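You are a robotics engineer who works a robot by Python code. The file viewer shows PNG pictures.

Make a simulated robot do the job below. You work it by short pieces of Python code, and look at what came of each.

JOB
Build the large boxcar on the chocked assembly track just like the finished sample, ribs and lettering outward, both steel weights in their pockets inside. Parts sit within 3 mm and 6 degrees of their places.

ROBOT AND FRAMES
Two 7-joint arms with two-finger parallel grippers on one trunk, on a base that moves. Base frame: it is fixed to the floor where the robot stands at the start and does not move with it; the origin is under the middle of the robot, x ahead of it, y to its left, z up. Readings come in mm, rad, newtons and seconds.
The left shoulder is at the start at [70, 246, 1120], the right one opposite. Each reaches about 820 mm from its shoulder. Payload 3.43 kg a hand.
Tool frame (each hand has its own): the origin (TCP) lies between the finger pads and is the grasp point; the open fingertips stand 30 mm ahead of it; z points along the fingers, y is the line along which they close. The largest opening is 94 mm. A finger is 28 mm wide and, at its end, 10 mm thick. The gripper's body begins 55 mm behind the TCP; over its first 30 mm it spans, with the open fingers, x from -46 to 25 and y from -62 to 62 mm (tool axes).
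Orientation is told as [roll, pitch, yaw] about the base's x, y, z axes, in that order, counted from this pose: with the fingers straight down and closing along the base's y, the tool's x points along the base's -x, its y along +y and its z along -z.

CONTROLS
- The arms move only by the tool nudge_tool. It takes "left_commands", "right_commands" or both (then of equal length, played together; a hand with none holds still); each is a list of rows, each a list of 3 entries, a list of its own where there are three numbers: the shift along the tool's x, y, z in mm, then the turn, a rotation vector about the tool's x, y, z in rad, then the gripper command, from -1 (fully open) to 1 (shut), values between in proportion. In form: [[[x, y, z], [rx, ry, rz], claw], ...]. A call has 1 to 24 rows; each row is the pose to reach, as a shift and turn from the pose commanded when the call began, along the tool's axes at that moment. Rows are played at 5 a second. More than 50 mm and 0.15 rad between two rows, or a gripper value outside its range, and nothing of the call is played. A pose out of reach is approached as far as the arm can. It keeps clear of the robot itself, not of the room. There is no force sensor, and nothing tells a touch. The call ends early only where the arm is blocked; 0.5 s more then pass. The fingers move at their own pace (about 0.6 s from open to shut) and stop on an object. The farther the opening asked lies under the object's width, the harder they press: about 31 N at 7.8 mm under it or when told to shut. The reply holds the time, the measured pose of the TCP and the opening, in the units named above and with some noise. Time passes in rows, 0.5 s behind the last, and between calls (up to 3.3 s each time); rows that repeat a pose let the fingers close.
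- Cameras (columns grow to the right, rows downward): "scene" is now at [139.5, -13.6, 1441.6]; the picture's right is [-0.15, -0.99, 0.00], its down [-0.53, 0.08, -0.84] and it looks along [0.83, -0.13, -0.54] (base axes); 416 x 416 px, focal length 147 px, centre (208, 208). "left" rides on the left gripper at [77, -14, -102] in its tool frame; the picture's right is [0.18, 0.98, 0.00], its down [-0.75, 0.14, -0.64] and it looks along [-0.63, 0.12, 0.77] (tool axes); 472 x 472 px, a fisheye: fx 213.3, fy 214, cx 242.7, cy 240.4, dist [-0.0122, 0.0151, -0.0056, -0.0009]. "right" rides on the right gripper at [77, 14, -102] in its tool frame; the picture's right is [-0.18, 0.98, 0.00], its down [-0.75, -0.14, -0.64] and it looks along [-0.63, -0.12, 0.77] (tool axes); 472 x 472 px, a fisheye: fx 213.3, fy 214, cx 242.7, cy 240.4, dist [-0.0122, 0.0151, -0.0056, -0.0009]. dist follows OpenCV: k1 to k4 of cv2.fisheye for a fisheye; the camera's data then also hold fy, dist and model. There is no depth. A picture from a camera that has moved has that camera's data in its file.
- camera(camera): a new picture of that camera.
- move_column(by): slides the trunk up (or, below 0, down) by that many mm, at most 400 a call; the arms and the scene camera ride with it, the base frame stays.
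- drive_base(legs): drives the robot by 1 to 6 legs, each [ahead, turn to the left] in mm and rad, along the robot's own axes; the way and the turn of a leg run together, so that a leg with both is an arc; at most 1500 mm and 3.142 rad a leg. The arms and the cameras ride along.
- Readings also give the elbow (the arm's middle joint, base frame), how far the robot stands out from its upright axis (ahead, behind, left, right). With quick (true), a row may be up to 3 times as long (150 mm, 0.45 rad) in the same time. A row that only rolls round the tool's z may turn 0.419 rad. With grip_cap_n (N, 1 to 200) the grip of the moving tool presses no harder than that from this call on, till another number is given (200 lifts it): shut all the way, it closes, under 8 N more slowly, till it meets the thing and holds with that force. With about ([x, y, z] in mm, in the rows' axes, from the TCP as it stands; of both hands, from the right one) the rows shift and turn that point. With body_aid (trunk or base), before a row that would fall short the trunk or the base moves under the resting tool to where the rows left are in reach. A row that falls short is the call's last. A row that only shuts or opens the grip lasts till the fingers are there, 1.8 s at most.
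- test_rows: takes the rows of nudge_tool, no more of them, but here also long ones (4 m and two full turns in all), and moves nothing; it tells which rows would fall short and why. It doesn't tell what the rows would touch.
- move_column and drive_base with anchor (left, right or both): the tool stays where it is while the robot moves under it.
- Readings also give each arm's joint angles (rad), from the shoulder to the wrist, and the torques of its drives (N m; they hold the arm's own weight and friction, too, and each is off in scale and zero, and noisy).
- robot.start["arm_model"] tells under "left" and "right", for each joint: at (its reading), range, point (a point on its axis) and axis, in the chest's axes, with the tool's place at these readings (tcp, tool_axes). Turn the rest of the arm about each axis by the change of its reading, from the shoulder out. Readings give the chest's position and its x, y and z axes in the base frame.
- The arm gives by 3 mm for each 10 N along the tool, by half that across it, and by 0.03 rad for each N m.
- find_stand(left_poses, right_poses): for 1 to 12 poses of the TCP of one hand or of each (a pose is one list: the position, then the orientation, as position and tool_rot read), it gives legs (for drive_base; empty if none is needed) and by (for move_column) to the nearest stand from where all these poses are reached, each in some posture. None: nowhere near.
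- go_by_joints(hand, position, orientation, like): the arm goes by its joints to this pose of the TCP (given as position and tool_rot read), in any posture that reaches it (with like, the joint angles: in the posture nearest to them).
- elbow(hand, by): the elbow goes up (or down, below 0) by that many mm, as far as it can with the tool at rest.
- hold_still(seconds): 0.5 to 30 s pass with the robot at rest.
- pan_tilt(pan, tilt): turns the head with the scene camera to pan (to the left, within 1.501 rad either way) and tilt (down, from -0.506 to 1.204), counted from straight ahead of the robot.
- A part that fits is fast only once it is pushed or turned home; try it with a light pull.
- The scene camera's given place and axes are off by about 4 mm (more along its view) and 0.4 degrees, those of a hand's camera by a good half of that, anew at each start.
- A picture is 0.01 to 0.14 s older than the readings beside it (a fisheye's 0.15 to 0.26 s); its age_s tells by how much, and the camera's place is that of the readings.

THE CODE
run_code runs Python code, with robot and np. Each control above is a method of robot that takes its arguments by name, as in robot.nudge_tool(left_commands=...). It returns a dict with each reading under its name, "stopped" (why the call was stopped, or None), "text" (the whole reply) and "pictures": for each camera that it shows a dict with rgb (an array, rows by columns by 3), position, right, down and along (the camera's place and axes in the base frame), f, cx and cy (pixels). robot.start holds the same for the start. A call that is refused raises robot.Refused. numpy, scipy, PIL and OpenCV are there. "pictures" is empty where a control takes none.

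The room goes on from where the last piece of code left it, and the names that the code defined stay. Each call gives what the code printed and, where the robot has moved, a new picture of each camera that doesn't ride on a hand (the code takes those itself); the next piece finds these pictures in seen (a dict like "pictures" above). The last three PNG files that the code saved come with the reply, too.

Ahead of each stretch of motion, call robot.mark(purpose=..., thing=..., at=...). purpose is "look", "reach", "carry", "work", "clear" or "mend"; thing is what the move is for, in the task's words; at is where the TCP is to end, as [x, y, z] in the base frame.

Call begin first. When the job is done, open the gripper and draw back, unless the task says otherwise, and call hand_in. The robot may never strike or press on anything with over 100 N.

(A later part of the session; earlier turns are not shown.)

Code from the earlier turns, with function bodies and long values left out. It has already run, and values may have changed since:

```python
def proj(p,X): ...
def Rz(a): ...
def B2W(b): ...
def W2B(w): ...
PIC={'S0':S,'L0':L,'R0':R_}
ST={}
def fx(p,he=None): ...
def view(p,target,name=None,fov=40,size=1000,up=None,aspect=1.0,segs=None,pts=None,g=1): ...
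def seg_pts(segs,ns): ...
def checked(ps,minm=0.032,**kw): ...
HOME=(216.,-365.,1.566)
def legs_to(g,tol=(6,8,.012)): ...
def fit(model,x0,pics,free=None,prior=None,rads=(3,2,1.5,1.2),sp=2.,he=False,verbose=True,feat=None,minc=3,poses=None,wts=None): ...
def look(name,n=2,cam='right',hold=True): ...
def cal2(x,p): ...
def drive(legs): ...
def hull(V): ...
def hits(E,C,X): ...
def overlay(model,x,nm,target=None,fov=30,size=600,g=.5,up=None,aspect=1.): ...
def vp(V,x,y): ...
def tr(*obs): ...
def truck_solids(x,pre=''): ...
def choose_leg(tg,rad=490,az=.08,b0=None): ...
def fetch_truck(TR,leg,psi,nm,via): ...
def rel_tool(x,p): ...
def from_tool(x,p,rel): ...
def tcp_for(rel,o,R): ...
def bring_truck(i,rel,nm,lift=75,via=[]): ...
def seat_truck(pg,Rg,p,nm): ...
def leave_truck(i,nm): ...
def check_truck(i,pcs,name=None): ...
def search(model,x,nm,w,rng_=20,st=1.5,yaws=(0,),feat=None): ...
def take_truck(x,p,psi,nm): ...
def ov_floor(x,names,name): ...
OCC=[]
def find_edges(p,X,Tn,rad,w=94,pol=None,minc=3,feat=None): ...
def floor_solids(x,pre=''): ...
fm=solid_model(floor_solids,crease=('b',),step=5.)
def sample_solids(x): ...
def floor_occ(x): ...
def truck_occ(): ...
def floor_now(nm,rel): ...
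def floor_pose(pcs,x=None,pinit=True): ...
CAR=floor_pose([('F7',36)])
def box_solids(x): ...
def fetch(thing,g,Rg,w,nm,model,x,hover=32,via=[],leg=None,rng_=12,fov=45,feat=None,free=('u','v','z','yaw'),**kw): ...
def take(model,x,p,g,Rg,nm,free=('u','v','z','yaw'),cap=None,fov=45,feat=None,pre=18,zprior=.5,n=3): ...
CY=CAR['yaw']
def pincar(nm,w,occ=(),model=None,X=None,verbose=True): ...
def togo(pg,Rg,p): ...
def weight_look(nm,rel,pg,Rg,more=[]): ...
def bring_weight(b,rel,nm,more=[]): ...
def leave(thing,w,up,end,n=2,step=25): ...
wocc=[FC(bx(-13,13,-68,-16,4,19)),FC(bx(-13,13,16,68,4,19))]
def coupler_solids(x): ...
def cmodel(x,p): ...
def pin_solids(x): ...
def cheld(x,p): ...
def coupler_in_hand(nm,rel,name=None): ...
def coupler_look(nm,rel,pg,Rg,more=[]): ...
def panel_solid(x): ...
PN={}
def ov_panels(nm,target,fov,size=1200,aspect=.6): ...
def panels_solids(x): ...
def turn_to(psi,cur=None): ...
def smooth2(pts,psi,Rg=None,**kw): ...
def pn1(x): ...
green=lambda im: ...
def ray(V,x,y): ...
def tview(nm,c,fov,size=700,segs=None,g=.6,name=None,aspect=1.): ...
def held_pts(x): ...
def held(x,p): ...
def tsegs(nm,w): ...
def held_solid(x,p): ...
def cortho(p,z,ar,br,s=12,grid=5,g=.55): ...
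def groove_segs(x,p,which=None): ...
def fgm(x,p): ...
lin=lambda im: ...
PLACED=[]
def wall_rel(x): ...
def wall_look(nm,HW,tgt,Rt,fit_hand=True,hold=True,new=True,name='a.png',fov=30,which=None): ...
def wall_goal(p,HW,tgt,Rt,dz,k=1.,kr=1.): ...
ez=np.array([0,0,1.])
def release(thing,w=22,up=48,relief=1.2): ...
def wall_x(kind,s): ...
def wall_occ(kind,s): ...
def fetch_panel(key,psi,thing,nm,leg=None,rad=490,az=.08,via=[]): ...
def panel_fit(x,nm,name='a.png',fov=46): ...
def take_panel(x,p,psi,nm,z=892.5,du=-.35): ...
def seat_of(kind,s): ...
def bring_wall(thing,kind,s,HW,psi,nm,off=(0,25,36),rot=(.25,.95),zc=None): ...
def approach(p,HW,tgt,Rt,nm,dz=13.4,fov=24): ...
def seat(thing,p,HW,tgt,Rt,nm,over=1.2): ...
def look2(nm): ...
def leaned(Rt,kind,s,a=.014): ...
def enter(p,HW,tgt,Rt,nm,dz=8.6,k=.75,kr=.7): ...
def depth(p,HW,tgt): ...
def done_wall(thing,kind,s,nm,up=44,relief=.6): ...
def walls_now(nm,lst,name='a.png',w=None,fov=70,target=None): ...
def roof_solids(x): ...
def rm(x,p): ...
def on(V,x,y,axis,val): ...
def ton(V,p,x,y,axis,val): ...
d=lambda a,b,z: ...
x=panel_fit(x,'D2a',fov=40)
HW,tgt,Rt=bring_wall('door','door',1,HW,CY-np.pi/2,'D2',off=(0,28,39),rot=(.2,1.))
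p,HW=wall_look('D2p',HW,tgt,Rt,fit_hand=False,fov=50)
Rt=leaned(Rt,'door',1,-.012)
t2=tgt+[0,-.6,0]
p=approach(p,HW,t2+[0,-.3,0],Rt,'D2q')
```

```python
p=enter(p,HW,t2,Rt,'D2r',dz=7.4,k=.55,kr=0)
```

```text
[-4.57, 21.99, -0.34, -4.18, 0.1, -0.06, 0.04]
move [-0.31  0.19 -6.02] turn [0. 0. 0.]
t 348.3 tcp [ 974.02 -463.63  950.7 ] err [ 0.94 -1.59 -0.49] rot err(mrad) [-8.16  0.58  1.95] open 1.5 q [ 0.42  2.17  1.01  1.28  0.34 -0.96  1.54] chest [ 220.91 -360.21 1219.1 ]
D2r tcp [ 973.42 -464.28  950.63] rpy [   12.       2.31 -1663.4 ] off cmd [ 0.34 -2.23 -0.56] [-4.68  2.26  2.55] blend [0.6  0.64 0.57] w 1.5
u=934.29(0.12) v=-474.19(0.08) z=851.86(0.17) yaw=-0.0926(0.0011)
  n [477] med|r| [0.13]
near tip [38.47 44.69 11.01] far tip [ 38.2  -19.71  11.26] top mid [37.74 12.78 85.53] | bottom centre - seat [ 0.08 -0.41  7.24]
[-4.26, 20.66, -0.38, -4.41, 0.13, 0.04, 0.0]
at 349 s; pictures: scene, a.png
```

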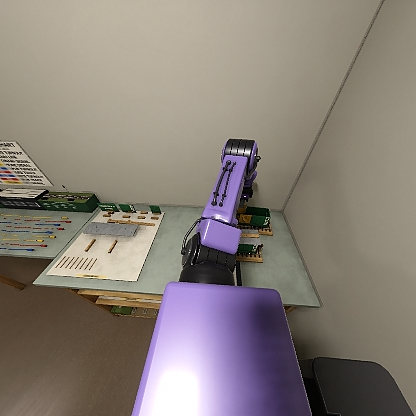

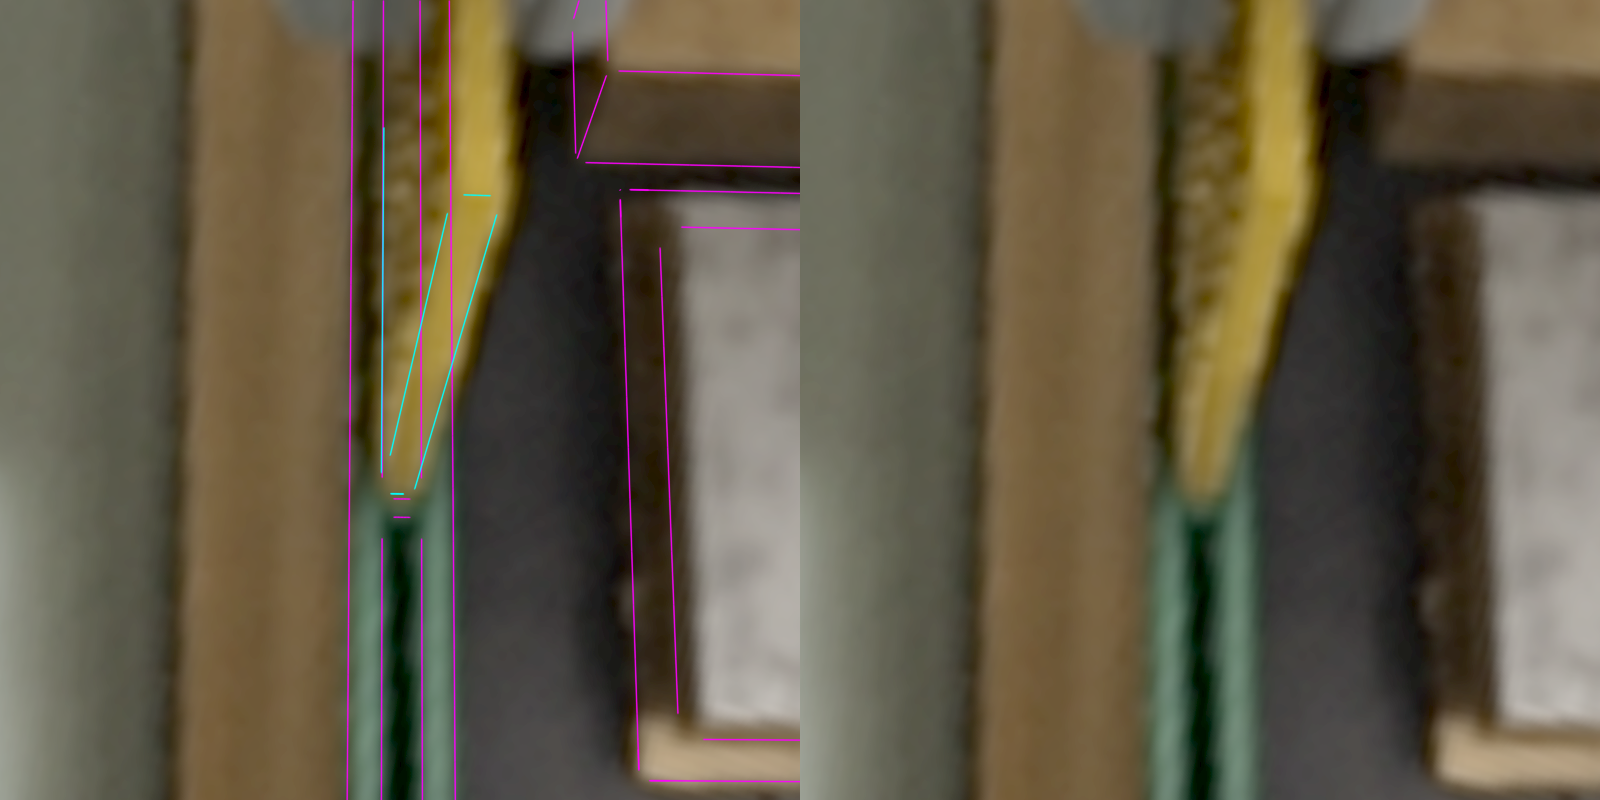

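```python
p=seat('door',p,HW,t2,Rt,'D2s',over=2.)
assert depth(p,HW,tgt)<.5
def done_wall(thing,kind,s,nm,up=44,relief=.6):
    release(thing,up=up,relief=relief); PLACED.append(wall_occ(kind,s)); WALLS.append((kind,s))
    p=look(nm); p=pincar(nm,p['w'],wocc+PLACED,model=fgm)
    return walls_now(nm,WALLS,name='c.png',target=p['pt']*[1,1,0]+[0,0,900]+p['Rt'][:,0]*5,fov=75)
WALLS=[('end',-1),('lad',-1),('let',1),('door',-1)]
done_wall('door','door',1,'D2d');
```

```text
move [-0.05  0.25 -9.24] turn [0. 0. 0.]
t 349.7 tcp [ 974.12 -463.62  943.1 ] err [ 1.07 -1.82  1.15] rot err(mrad) [-1.01  1.91  8.96] open 1.5 q [ 0.44  2.15  0.99  1.27  0.34 -0.95  1.53] chest [ 220.75 -360.44 1219.1 ]
D2s tcp [ 974.83 -463.43  943.31] rpy [   12.82     5.26 -1654.78] off cmd [ 1.78 -1.63  1.36] [-1.82  1.15 11.18] blend [-0.84 -0.01  0.29] w 1.5
u=935.93(0.12) v=-473.24(0.07) z=852.91(0.15) yaw=-0.0922(0.0011)
  n [468] med|r| [0.12]
near tip [38.07 44.82  2.74] far tip [ 38.33 -19.58   2.8 ] top mid [37.55 12.68 77.17] | bottom centre - seat [-0.05 -0.28 -1.13]
[-4.25, 20.26, 0.07, -3.55, 0.16, -0.02, -0.04]
t 352.4 tcp [ 973.18 -462.26  985.8 ] err [ 0.12 -0.46 -0.75] rot err(mrad) [-3.    2.09  8.96] open 21.9 q [ 0.37  2.25  1.06  1.31  0.33 -1.02  1.57] chest [ 221.12 -360.27 1219.1 ]
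D2d tcp [ 973.63 -461.92  987.11] rpy [   12.9      4.01 -1655.25] off cmd [ 0.57 -0.12  0.56] [-3.07  1.19 10.7 ] blend [-0.68 -0.18 -0.31] w 21.9
u=934.45(0.13) v=-473.20(0.09) z=852.17(0.22) yaw=-0.0914(0.0012)
  n [479] med|r| [0.12]
end -1 top outward by 3.0 mm
lad -1 top outward by 3.0 mm
let 1 top outward by 1.5 mm
door -1 top outward by -2.8 mm
door 1 top outward by 3.0 mm
at 353 s; pictures: scene, a.png, c.png
```

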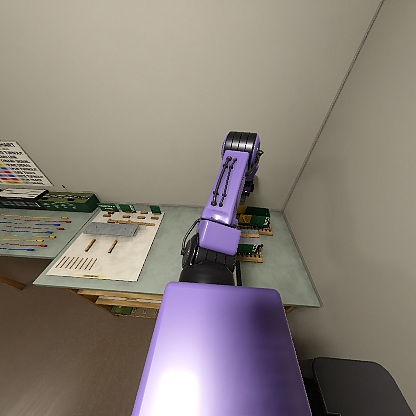

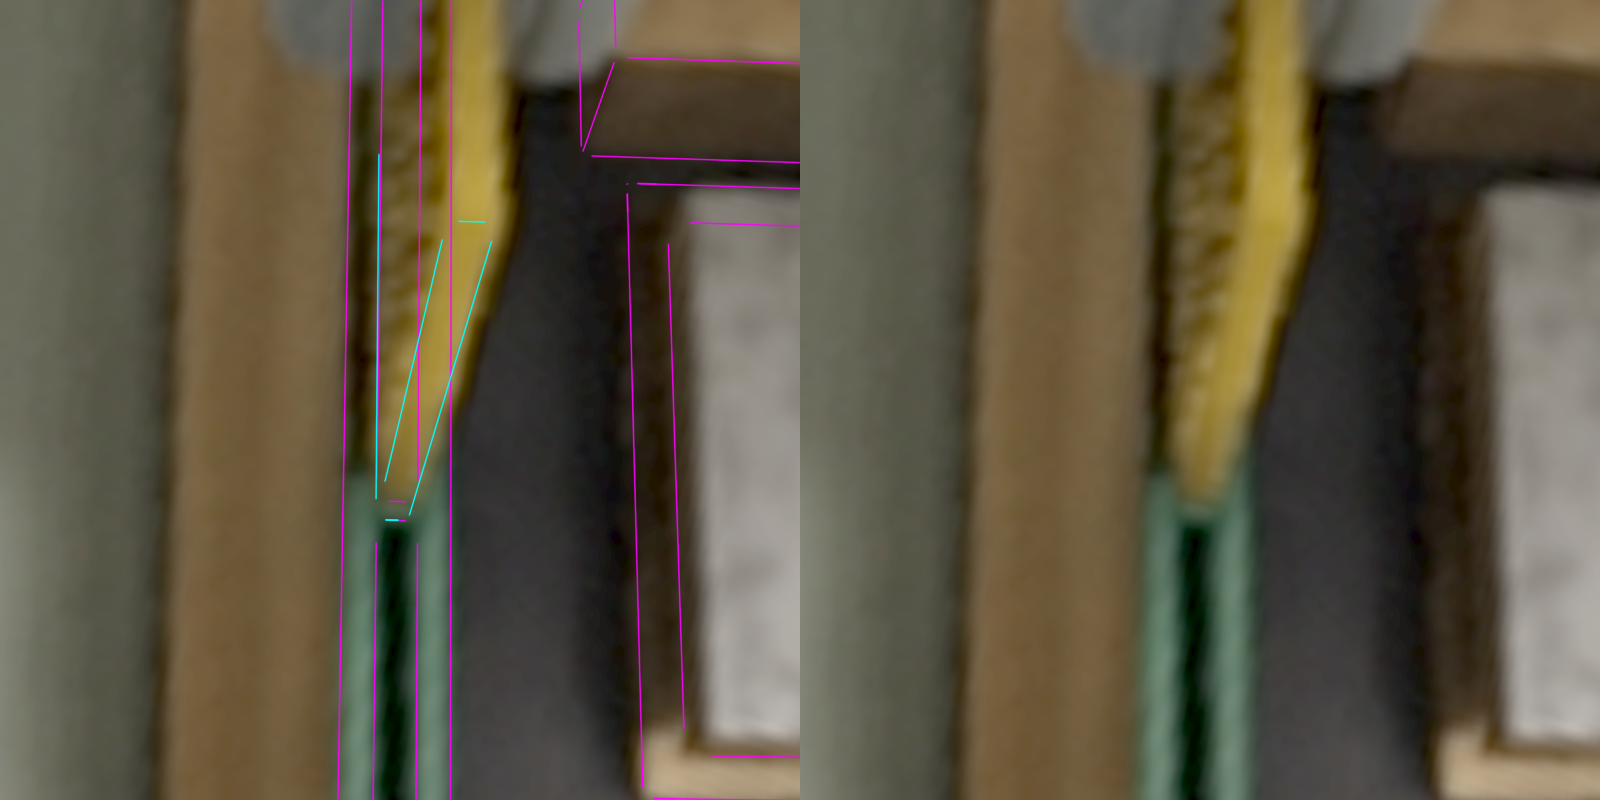

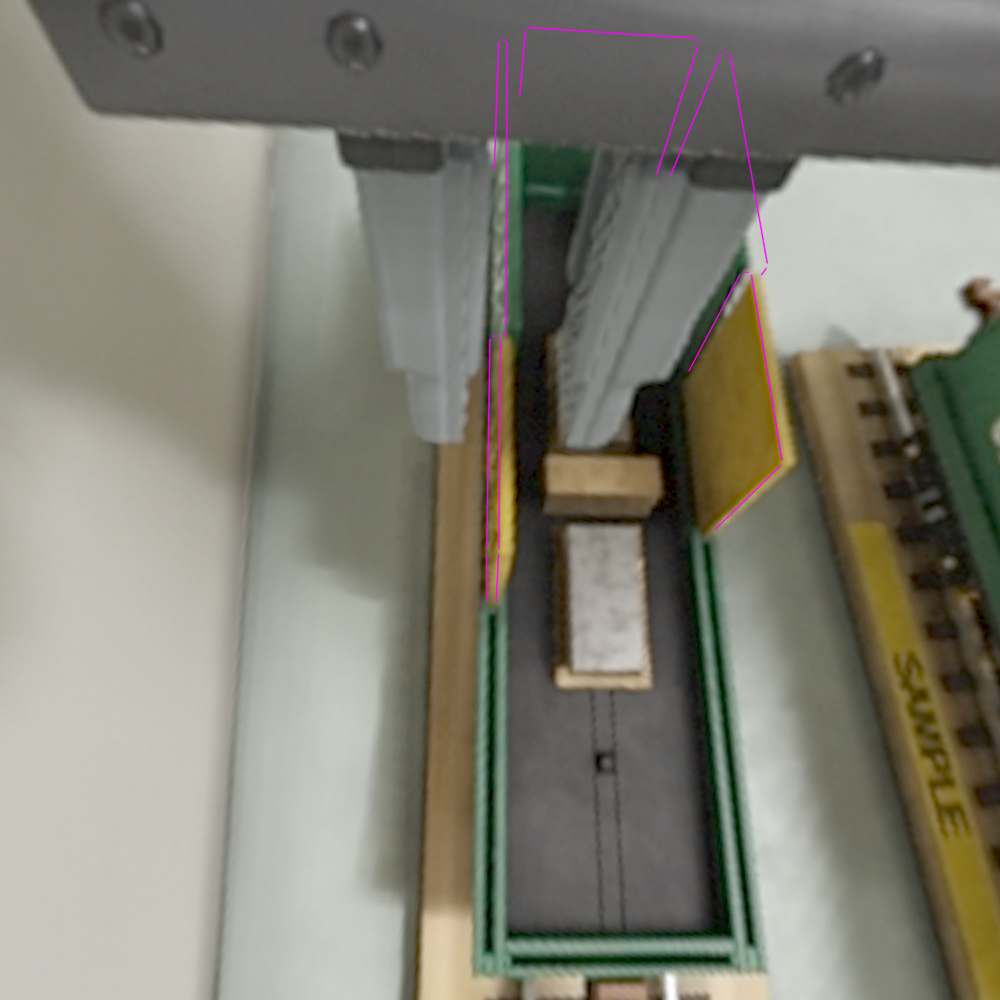

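```python
PN['letb'].update(u=999.,v=414.5)
x,p=fetch_panel('letb',-np.pi/2,'lettered panel','N2a')
x=panel_fit(x,'N2a',fov=54); view(p,[978,405,810],'b.png',30,800,up=[0,-1,0],g=.4);
```

```text
leg [660.0, 0.025] radius 533 az 0.07
base [220.937, 295.778, 1.59] planned [220.851, 299.696, 1.584] legs [[660.0, 0.025]] tcp [974.42 215.96 986.6 ]
t 358.7 tcp [995.7  414.23 934.6 ] err [-1.8  -0.27 -1.4 ] rot err(mrad) [-6.02 -1.95  6.8 ] open 21.9 q [-0.01  2.07  1.68  1.26  0.13 -0.95  1.98] chest [ 220.27  294.34 1218.2 ]
N2a tcp [996.17 413.48 935.88] rpy [    4.44    -2.89 -1574.95] off cmd [-1.33 -1.02 -0.12] [-2.92 -4.41  7.85] blend [-0.59  0.83 -0.78] w 21.9
search [479.18   0.    -1.     0.  ]
u=999.37(0.13) v=413.82(0.20) yaw=-0.0117(0.0018) ry=-0.0301(0.0020)
  n [219] med|r| [0.19]
at 359 s; pictures: scene, a.png, b.png
```

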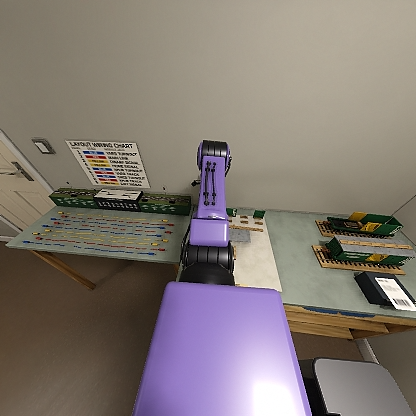

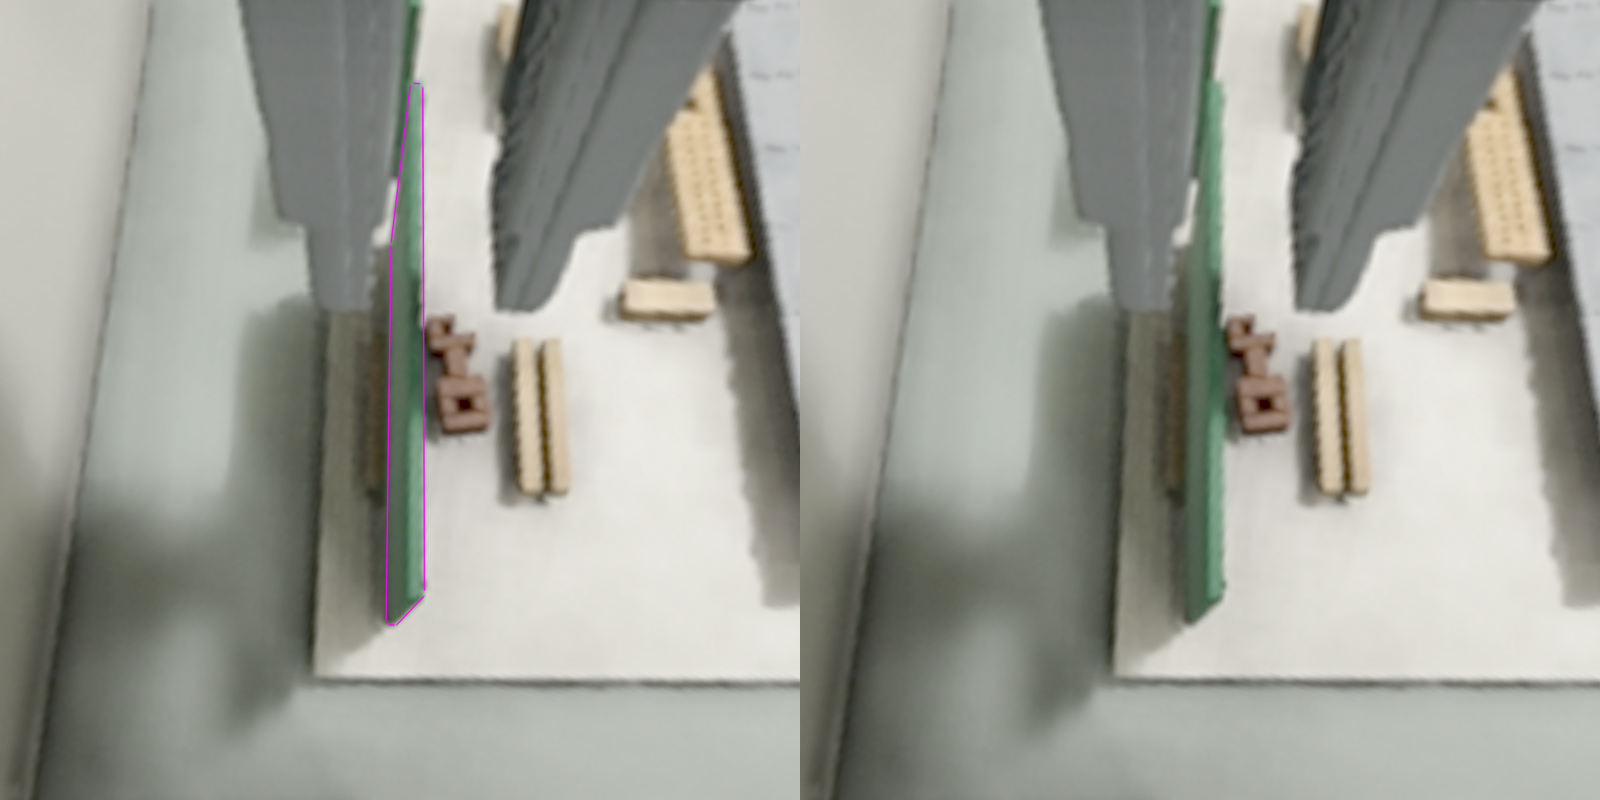

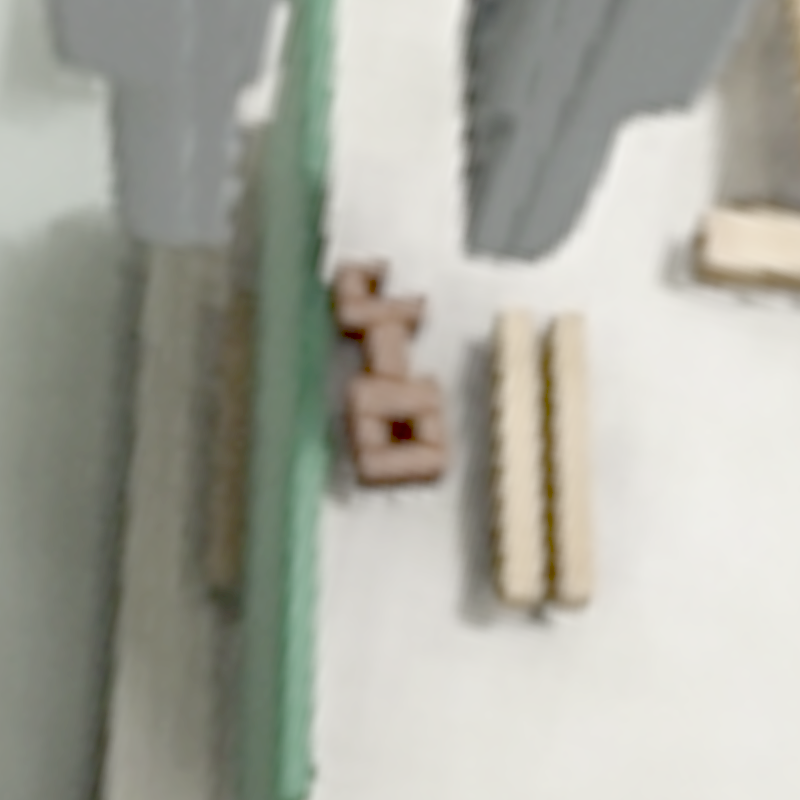

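```python
HW,p=take_panel(x,p,-np.pi/2,'N2g',du=-.1)
assert 1<p['w']<5
HW.update(y0=-.6,hrx=.003,hyaw=.003)
HW,tgt,Rt=bring_wall('lettered panel','let',-1,HW,CY-np.pi/2,'N2',off=(-2,28,41))
```

```text
t 361.6 tcp [1000.1   413.98  892.3 ] err [ 0.83  0.16 -0.2 ] rot err(mrad) [-1.96  4.02  2.51] open 1.7 q [-0.01  1.94  1.69  1.16  0.1  -0.92  1.98] chest [ 220.39  294.26 1218.2 ]
N2g tcp [1000.91  414.3   892.58] rpy [   -4.25    -2.49 -1578.08] off cmd [1.64 0.48 0.08] [-2.45  4.27  4.42] blend [-0.8  -0.32  0.32] w 1.7
z0 85.77556498185527
{'x0': np.float64(61.02425570790093), 'y0': 0.0, 'z0': np.float64(85.77556498185527), 'hrx': 0.0, 'hry': 0.0024859914736546852, 'hyaw': 0.0, 'ha': 1.5, 'h': 74.4, 'hb': 61.3, 'vis': 66.3}
carry pose [910.22 317.27 982.49] -1.6381633933724982
t 363.4 tcp [910.04 318.35 980.6 ] err [-0.18  1.08 -1.89] rot err(mrad) [-3.81  3.24 10.16] open 1.7 q [ 0.15  2.42  1.39  1.73  0.15 -0.79  1.76] chest [ 220.09  294.21 1218.4 ]
N2c tcp [909.95 318.16 981.94] rpy [   -3.87    -1.69 -1626.5 ] off cmd [-0.27  0.89 -0.55] [-1.45  3.97 11.66] blend [ 0.1   0.19 -0.74] w 1.7
x0=61.16(0.16) y0=-0.5693(0.1211) hrx=0.0042(0.0028) hyaw=0.0074(0.0034)
  n [200] med|r| [0.2]
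at 363 s; pictures: scene, a.png, b.png
```

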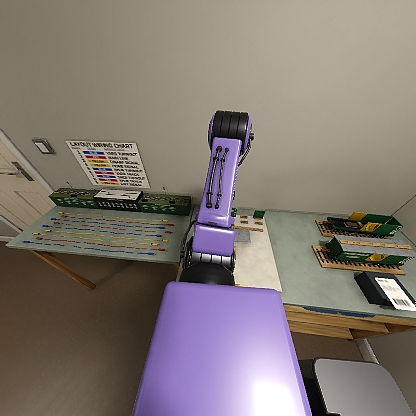

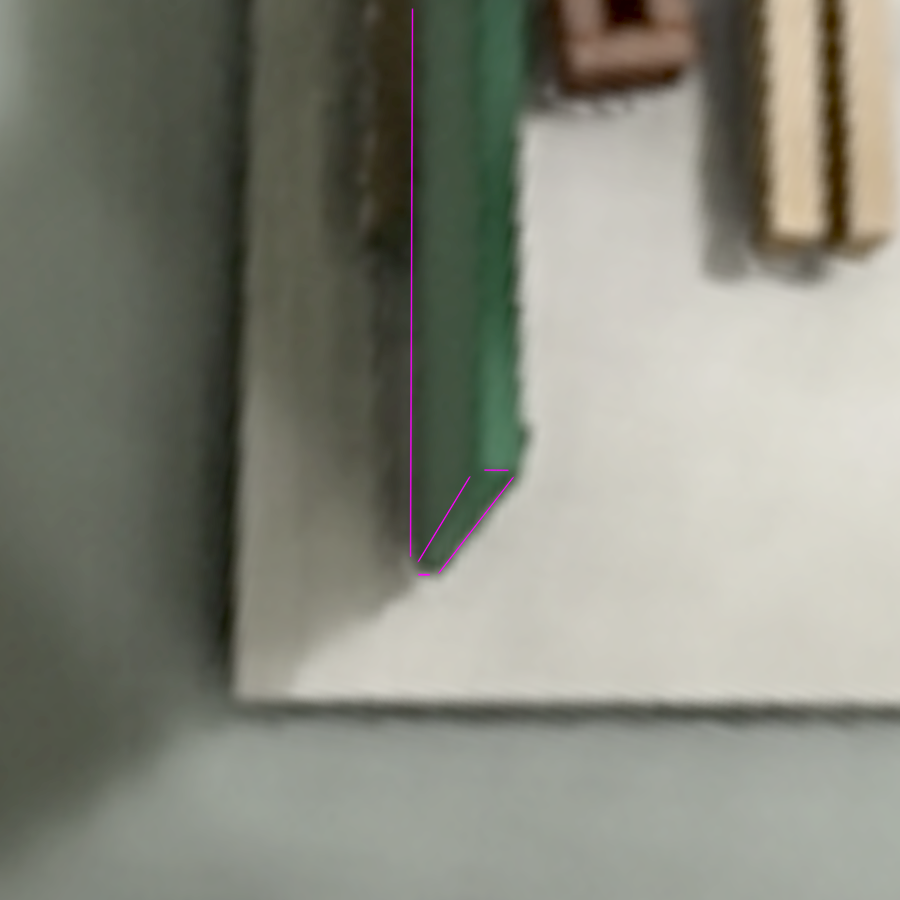

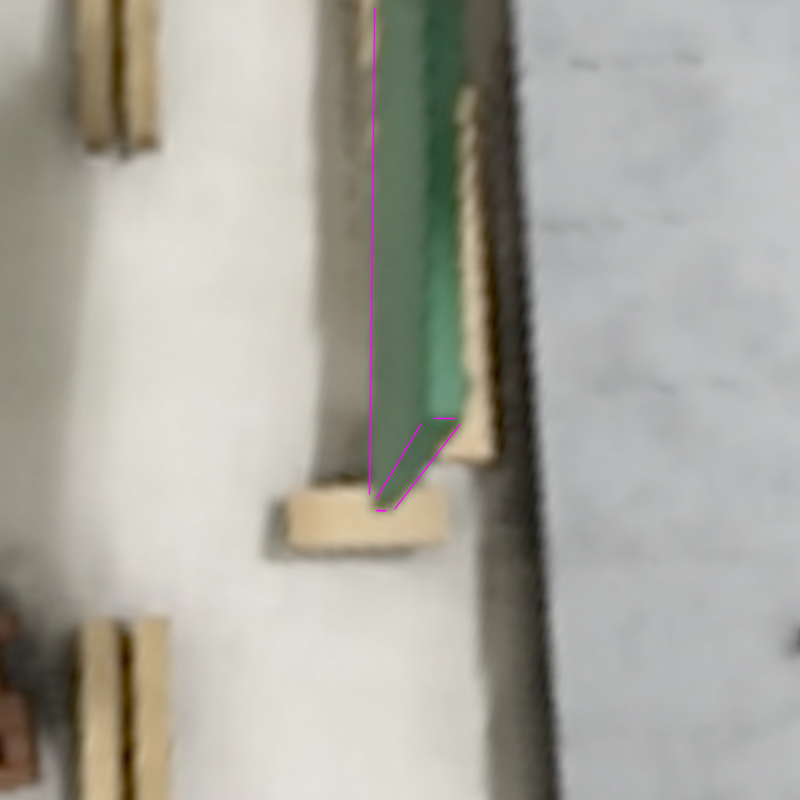

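```python
drive(legs_to(np.array(HOME)))
p,HW=wall_look('N2p',HW,tgt,Rt,fit_hand=False,fov=56)
```

```text
base [218.421, -361.653, 1.574] planned [216.001, -365.0, 1.566] legs [[-329.622, -0.039], [-329.637, 0.015]] tcp [ 907.46 -348.63  980.9 ]
N2p tcp [ 908.84 -350.46  981.42] rpy [   -4.71    -4.75 -1643.21] off cmd [ 0.99 -1.4  -0.8 ] [-1.89  5.   10.74] blend [-0.07 -0.48  0.08] w 1.7
u=934.83(0.24) v=-469.85(0.16) z=852.06(0.44) yaw=-0.0933(0.0019)
  n [294] med|r| [0.19]
near tip [-39.24 177.16  43.29] far tip [-37.58  54.57  43.57] top mid [-37.76 116.05 117.83] | bottom centre - seat [-0.16 33.06 39.53]
at 368 s; pictures: scene, a.png
```

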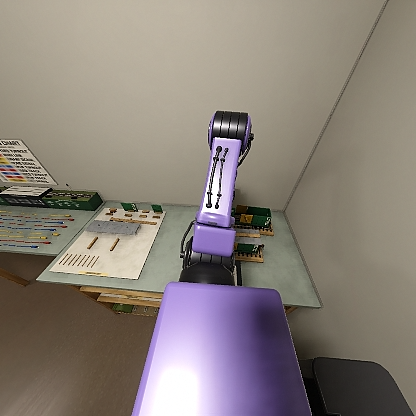

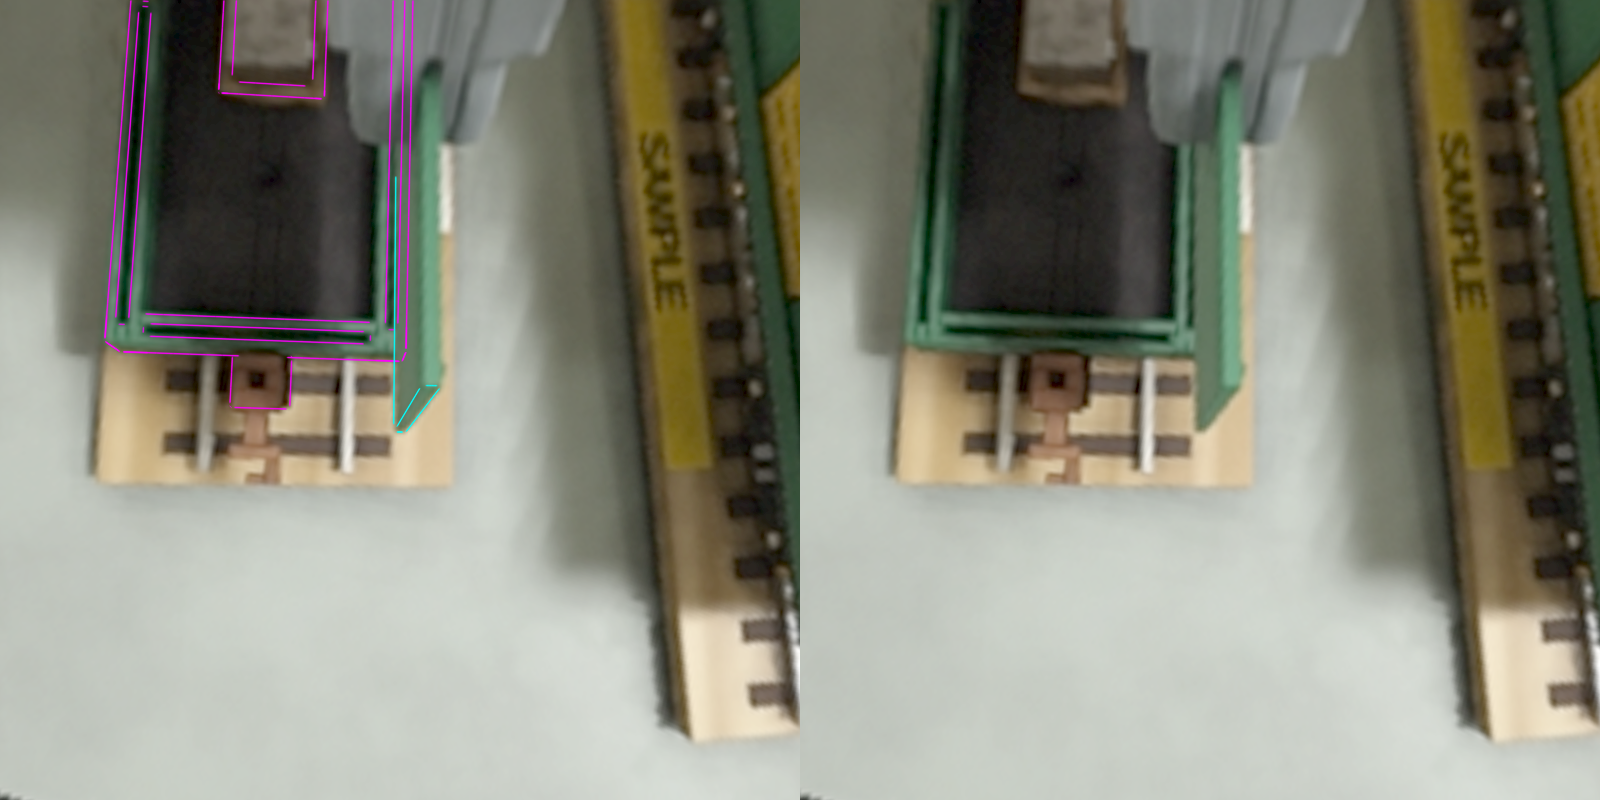

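```python
def shift_pic(nm,d): PIC[nm]['position']=PIC[nm]['position']+B2W(np.array(d,float))
def score(model,x,nm,w):
    q=fx(nm); q['name']=nm; q['x0']=dict(x); sg=model(x,q); ns=[max(1,int(np.linalg.norm(np.subtract(s[1],s[0]))/2.5)) for s in sg]; X,Tn=seg_pts(sg,ns)
    pol=np.vstack([np.tile(s[2] if len(s)>2 and s[2] is not None else np.zeros(3),(n,1)) for s,n in zip(sg,ns)])
    e,n,ok,b=find_edges(q,X,Tn,1.,w,pol); r=((proj(q,X)-e)*n).sum(1); return float((np.sqrt(b)*ok*np.exp(-.5*(r/.5)**2)).sum())
def pincar(nm,w,occ=(),model=None,X=None,verbose=True,starts=(0,-3.5,3.5)):
    X=X or CAR; OCC[:]=list(occ); model=model or fm; C=[]
    for dv in starts:
        y=fit(model,dict(X,v=X['v']+dv),[(nm,w)],free=['u','v','z','yaw'],prior={'z':1.,'yaw':.006},rads=(2.2,1.5,1.2),sp=2.5,verbose=False); C.append((score(model,y,nm,w),y))
    OCC.clear(); y=max(C,key=lambda c:c[0])[1]
    if verbose: print('pin',[(round(s),round(c['v']-X['v'],1)) for s,c in C],'-> du %.2f dv %.2f dz %.2f dyaw %.4f'%tuple(y[k]-X[k] for k in('u','v','z','yaw')))
    p=PIC[nm]; Q=Rz(X['yaw']-y['yaw']); o1=np.array([y['u'],y['v'],y['z']]); o0=np.array([X['u'],X['v'],X['z']])
    p['position']=B2W(o0+Q@(W2B(p['position'])-o1))
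    for k in('right','down','along'): p[k]=Q@p[k]
    return fx(nm)
p,HW=wall_look('N2p',HW,tgt,Rt,fit_hand=False,fov=44,new=False)
```

```text
pin [(969, np.float64(0.0)), (969, np.float64(0.0)), (968, np.float64(0.1))] -> du -0.05 dv 0.02 dz 0.12 dyaw -0.0003
near tip [-39.24 177.13  43.17] far tip [-37.55  54.54  43.45] top mid [-37.74 116.02 117.71] | bottom centre - seat [-0.14 33.04 39.41]
at 368 s; pictures: a.png
```

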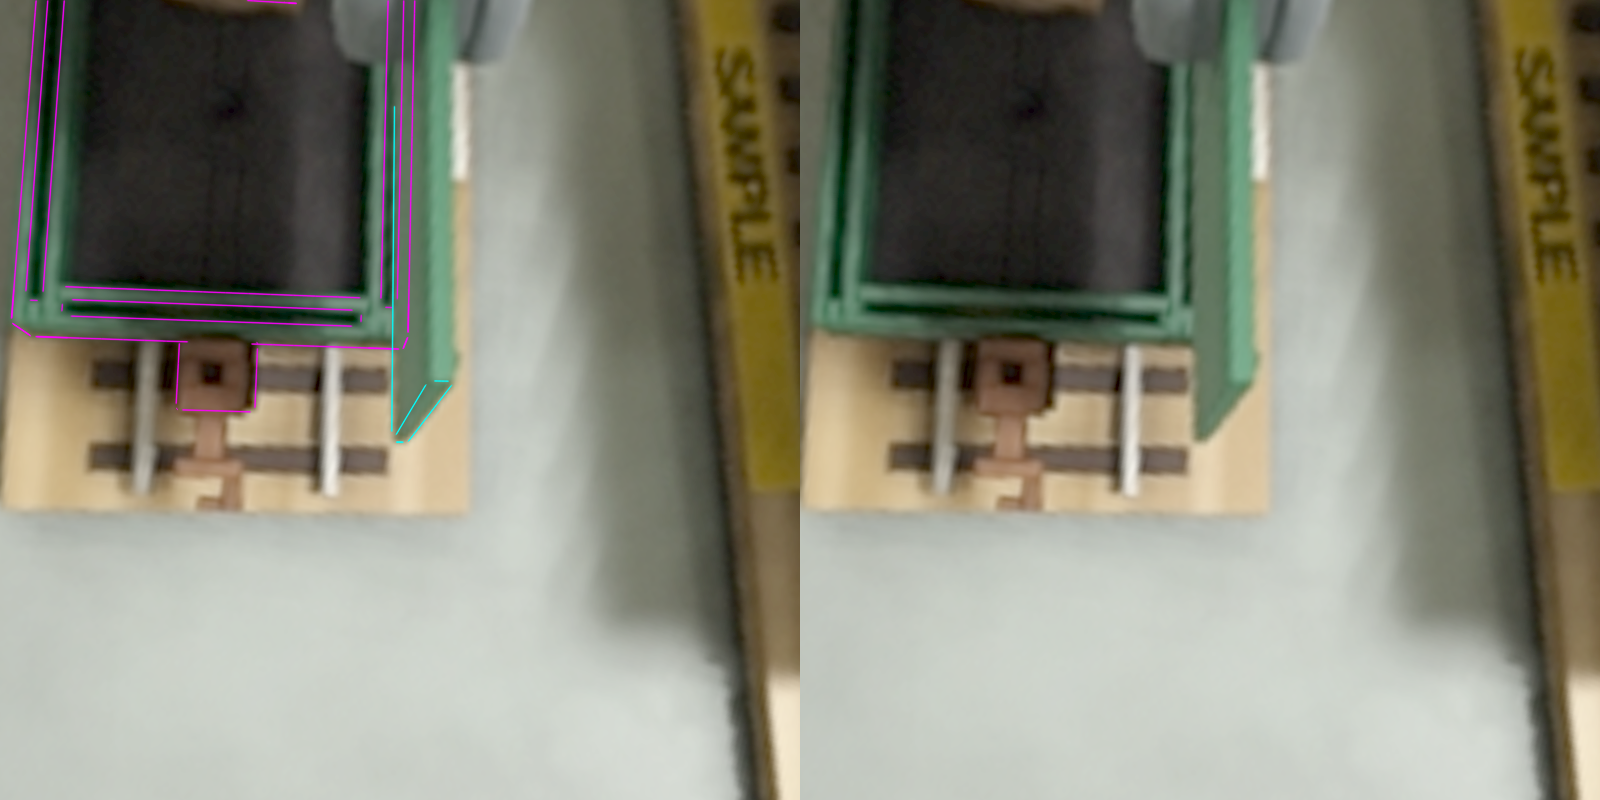

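```python
Rt=leaned(Rt,'let',-1,-.012); t2=tgt+[0,-.25,0]
p=approach(p,HW,t2,Rt,'N2q')
```

```text
move [  0.42 -33.5  -26.01] turn [  2.29   3.13 -13.82]
t 369.3 tcp [ 903.58 -386.45  955.3 ] err [-1.65 -3.99 -0.91] rot err(mrad) [-2.72  1.26  9.78] open 1.7 q [ 0.23  2.36  1.27  1.71  0.15 -0.74  1.68] chest [ 217.95 -365.39 1219.4 ]
N2q tcp [ 905.3  -384.66  955.96] rpy [   -3.99    -3.46 -1658.7 ] off cmd [ 0.07 -2.2  -0.24] [-3.18  1.3   9.08] blend [-0.47 -0.25  0.44] w 1.7
pin [(1111, np.float64(0.2)), (1098, np.float64(0.1)), (1105, np.float64(0.2))] -> du -0.27 dv 0.18 dz 0.31 dyaw -0.0003
near tip [-38.83 145.61  18.  ] far tip [-39.29  23.01  18.13] top mid [-38.45  84.38  92.46] | bottom centre - seat [-0.81  1.76 14.16]
at 370 s; pictures: scene, a.png
```

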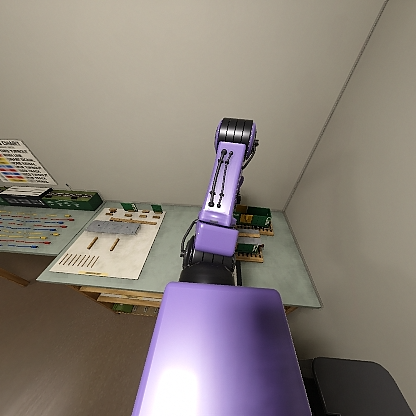

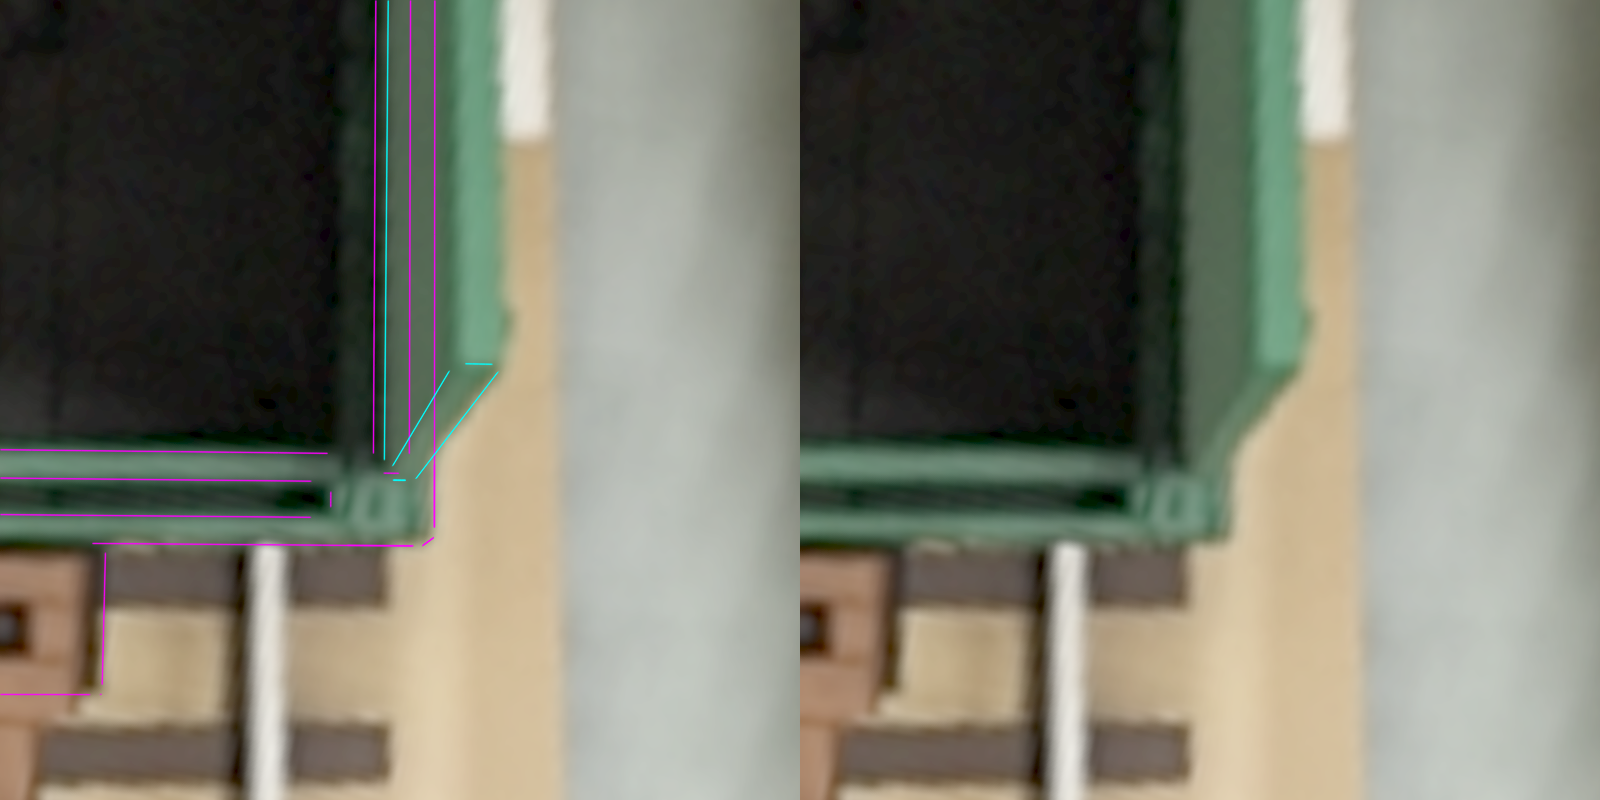

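```python
pg,Rg=wall_goal(p,HW,t2,Rt,11.6,k=.9,kr=.5)
checked([(pg,Rg,1.)])
p=wall_look('N2r',HW,t2,Rt,fit_hand=False,fov=22)[0]; print(ST['right_joint torques'])
```

```text
move [ 0.88 -1.62 -2.57] turn [0.51 1.91 1.87]
t 370.5 tcp [ 904.86 -387.45  952.2 ] err [-1.08 -3.29 -1.44] rot err(mrad) [-3.4  -0.6   7.91] open 1.7 q [ 0.24  2.35  1.27  1.7   0.15 -0.73  1.67] chest [ 217.97 -365.49 1219.4 ]
N2r tcp [ 905.09 -387.02  952.47] rpy [   -4.3     -3.66 -1659.78] off cmd [-0.86 -2.86 -1.17] [-4.03 -0.25  6.13] blend [-0.34 -0.34  0.33] w 1.7
pin [(1200, np.float64(-0.2)), (1200, np.float64(-0.2)), (666, np.float64(1.9))] -> du -0.96 dv -0.20 dz 0.30 dyaw -0.0026
near tip [-38.47 143.57  14.51] far tip [-38.78  20.97  14.66] top mid [-37.99  82.36  88.98] | bottom centre - seat [-0.37 -0.28 10.68]
[-2.71, 19.78, 0.25, -3.44, 0.11, -0.04, 0.01]
at 371 s; pictures: scene, a.png
```

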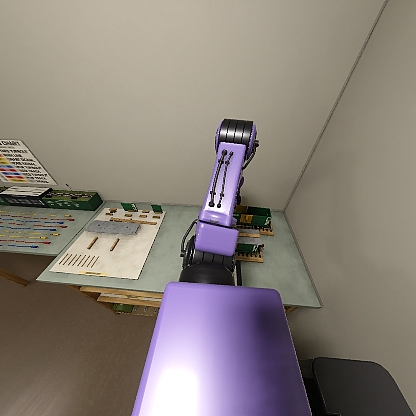

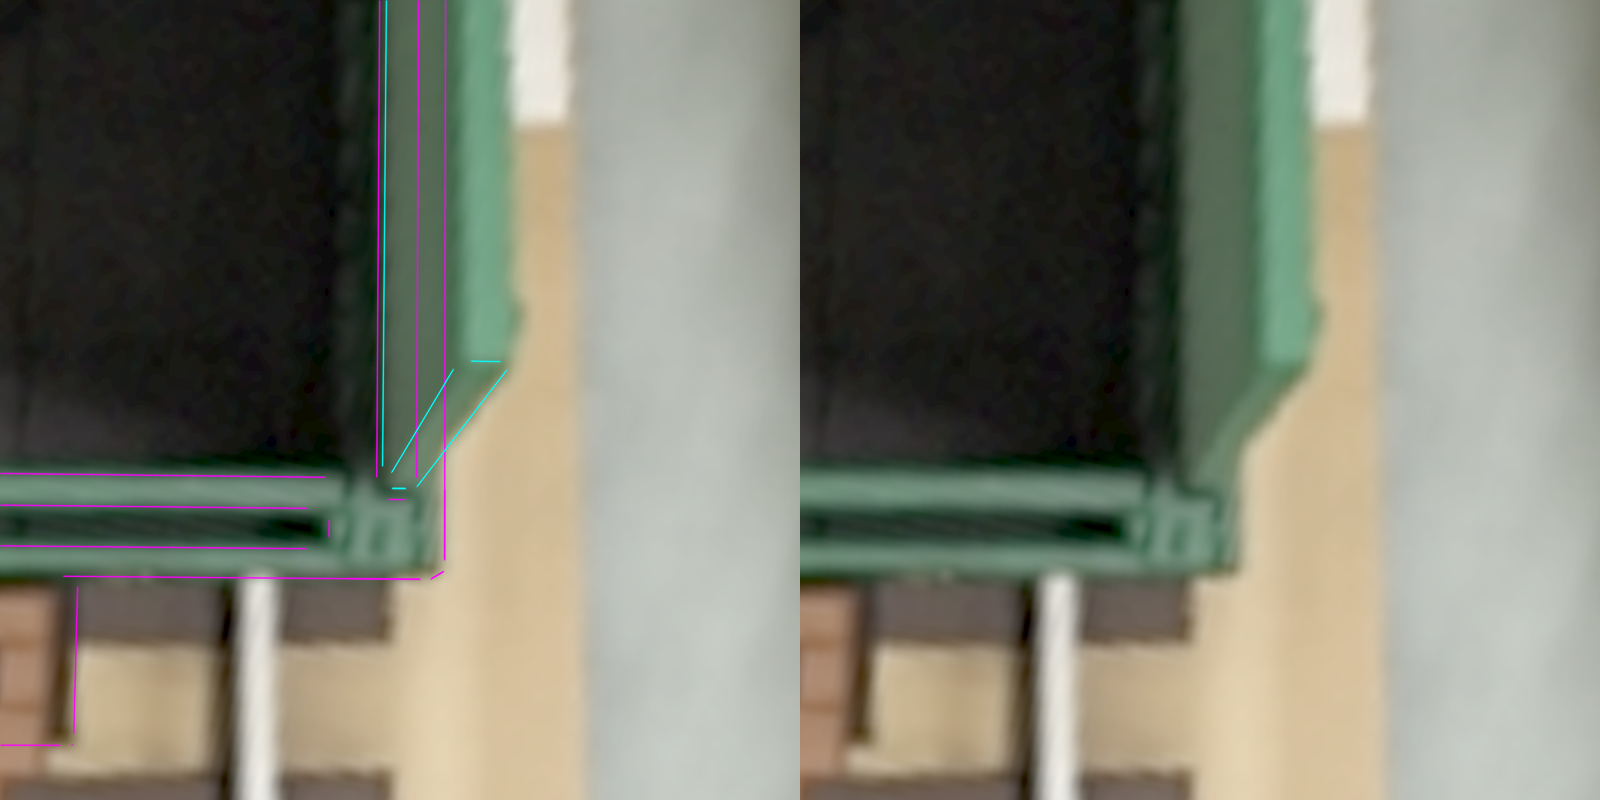

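```python
pg,Rg=wall_goal(p,HW,t2,Rt,7.2,k=1.,kr=0)
checked([(pg+2.8*ez,Rg,1.),(pg,Rg,1.)])
p=wall_look('N2s',HW,t2,Rt,fit_hand=False,fov=22)[0]; print(ST['right_joint torques'])
```

```text
move [ 0.37  0.28 -3.48] turn [0. 0. 0.]
t 371.9 tcp [ 906.55 -386.04  948.4 ] err [ 0.2  -2.12 -1.76] rot err(mrad) [-3.03  3.39  3.91] open 1.7 q [ 0.24  2.34  1.26  1.69  0.15 -0.73  1.68] chest [ 217.66 -365.44 1219.4 ]
N2s tcp [ 906.33 -385.88  948.91] rpy [   -9.45    -3.56 -1662.2 ] off cmd [-0.02 -1.96 -1.25] [-3.45  4.88  3.71] blend [ 0.34 -0.24  0.09] w 1.7
pin [(1117, np.float64(0.6)), (599, np.float64(-0.8)), (1118, np.float64(0.6))] -> du -0.31 dv 0.61 dz 0.08 dyaw -0.0040
near tip [-38.42 143.92  11.17] far tip [-38.84  21.32  11.32] top mid [-37.62  82.7   85.64] | bottom centre - seat [-0.38  0.07  7.35]
[-2.7, 20.63, 0.34, -4.0, 0.09, 0.17, -0.07]
at 372 s; pictures: scene, a.png
```

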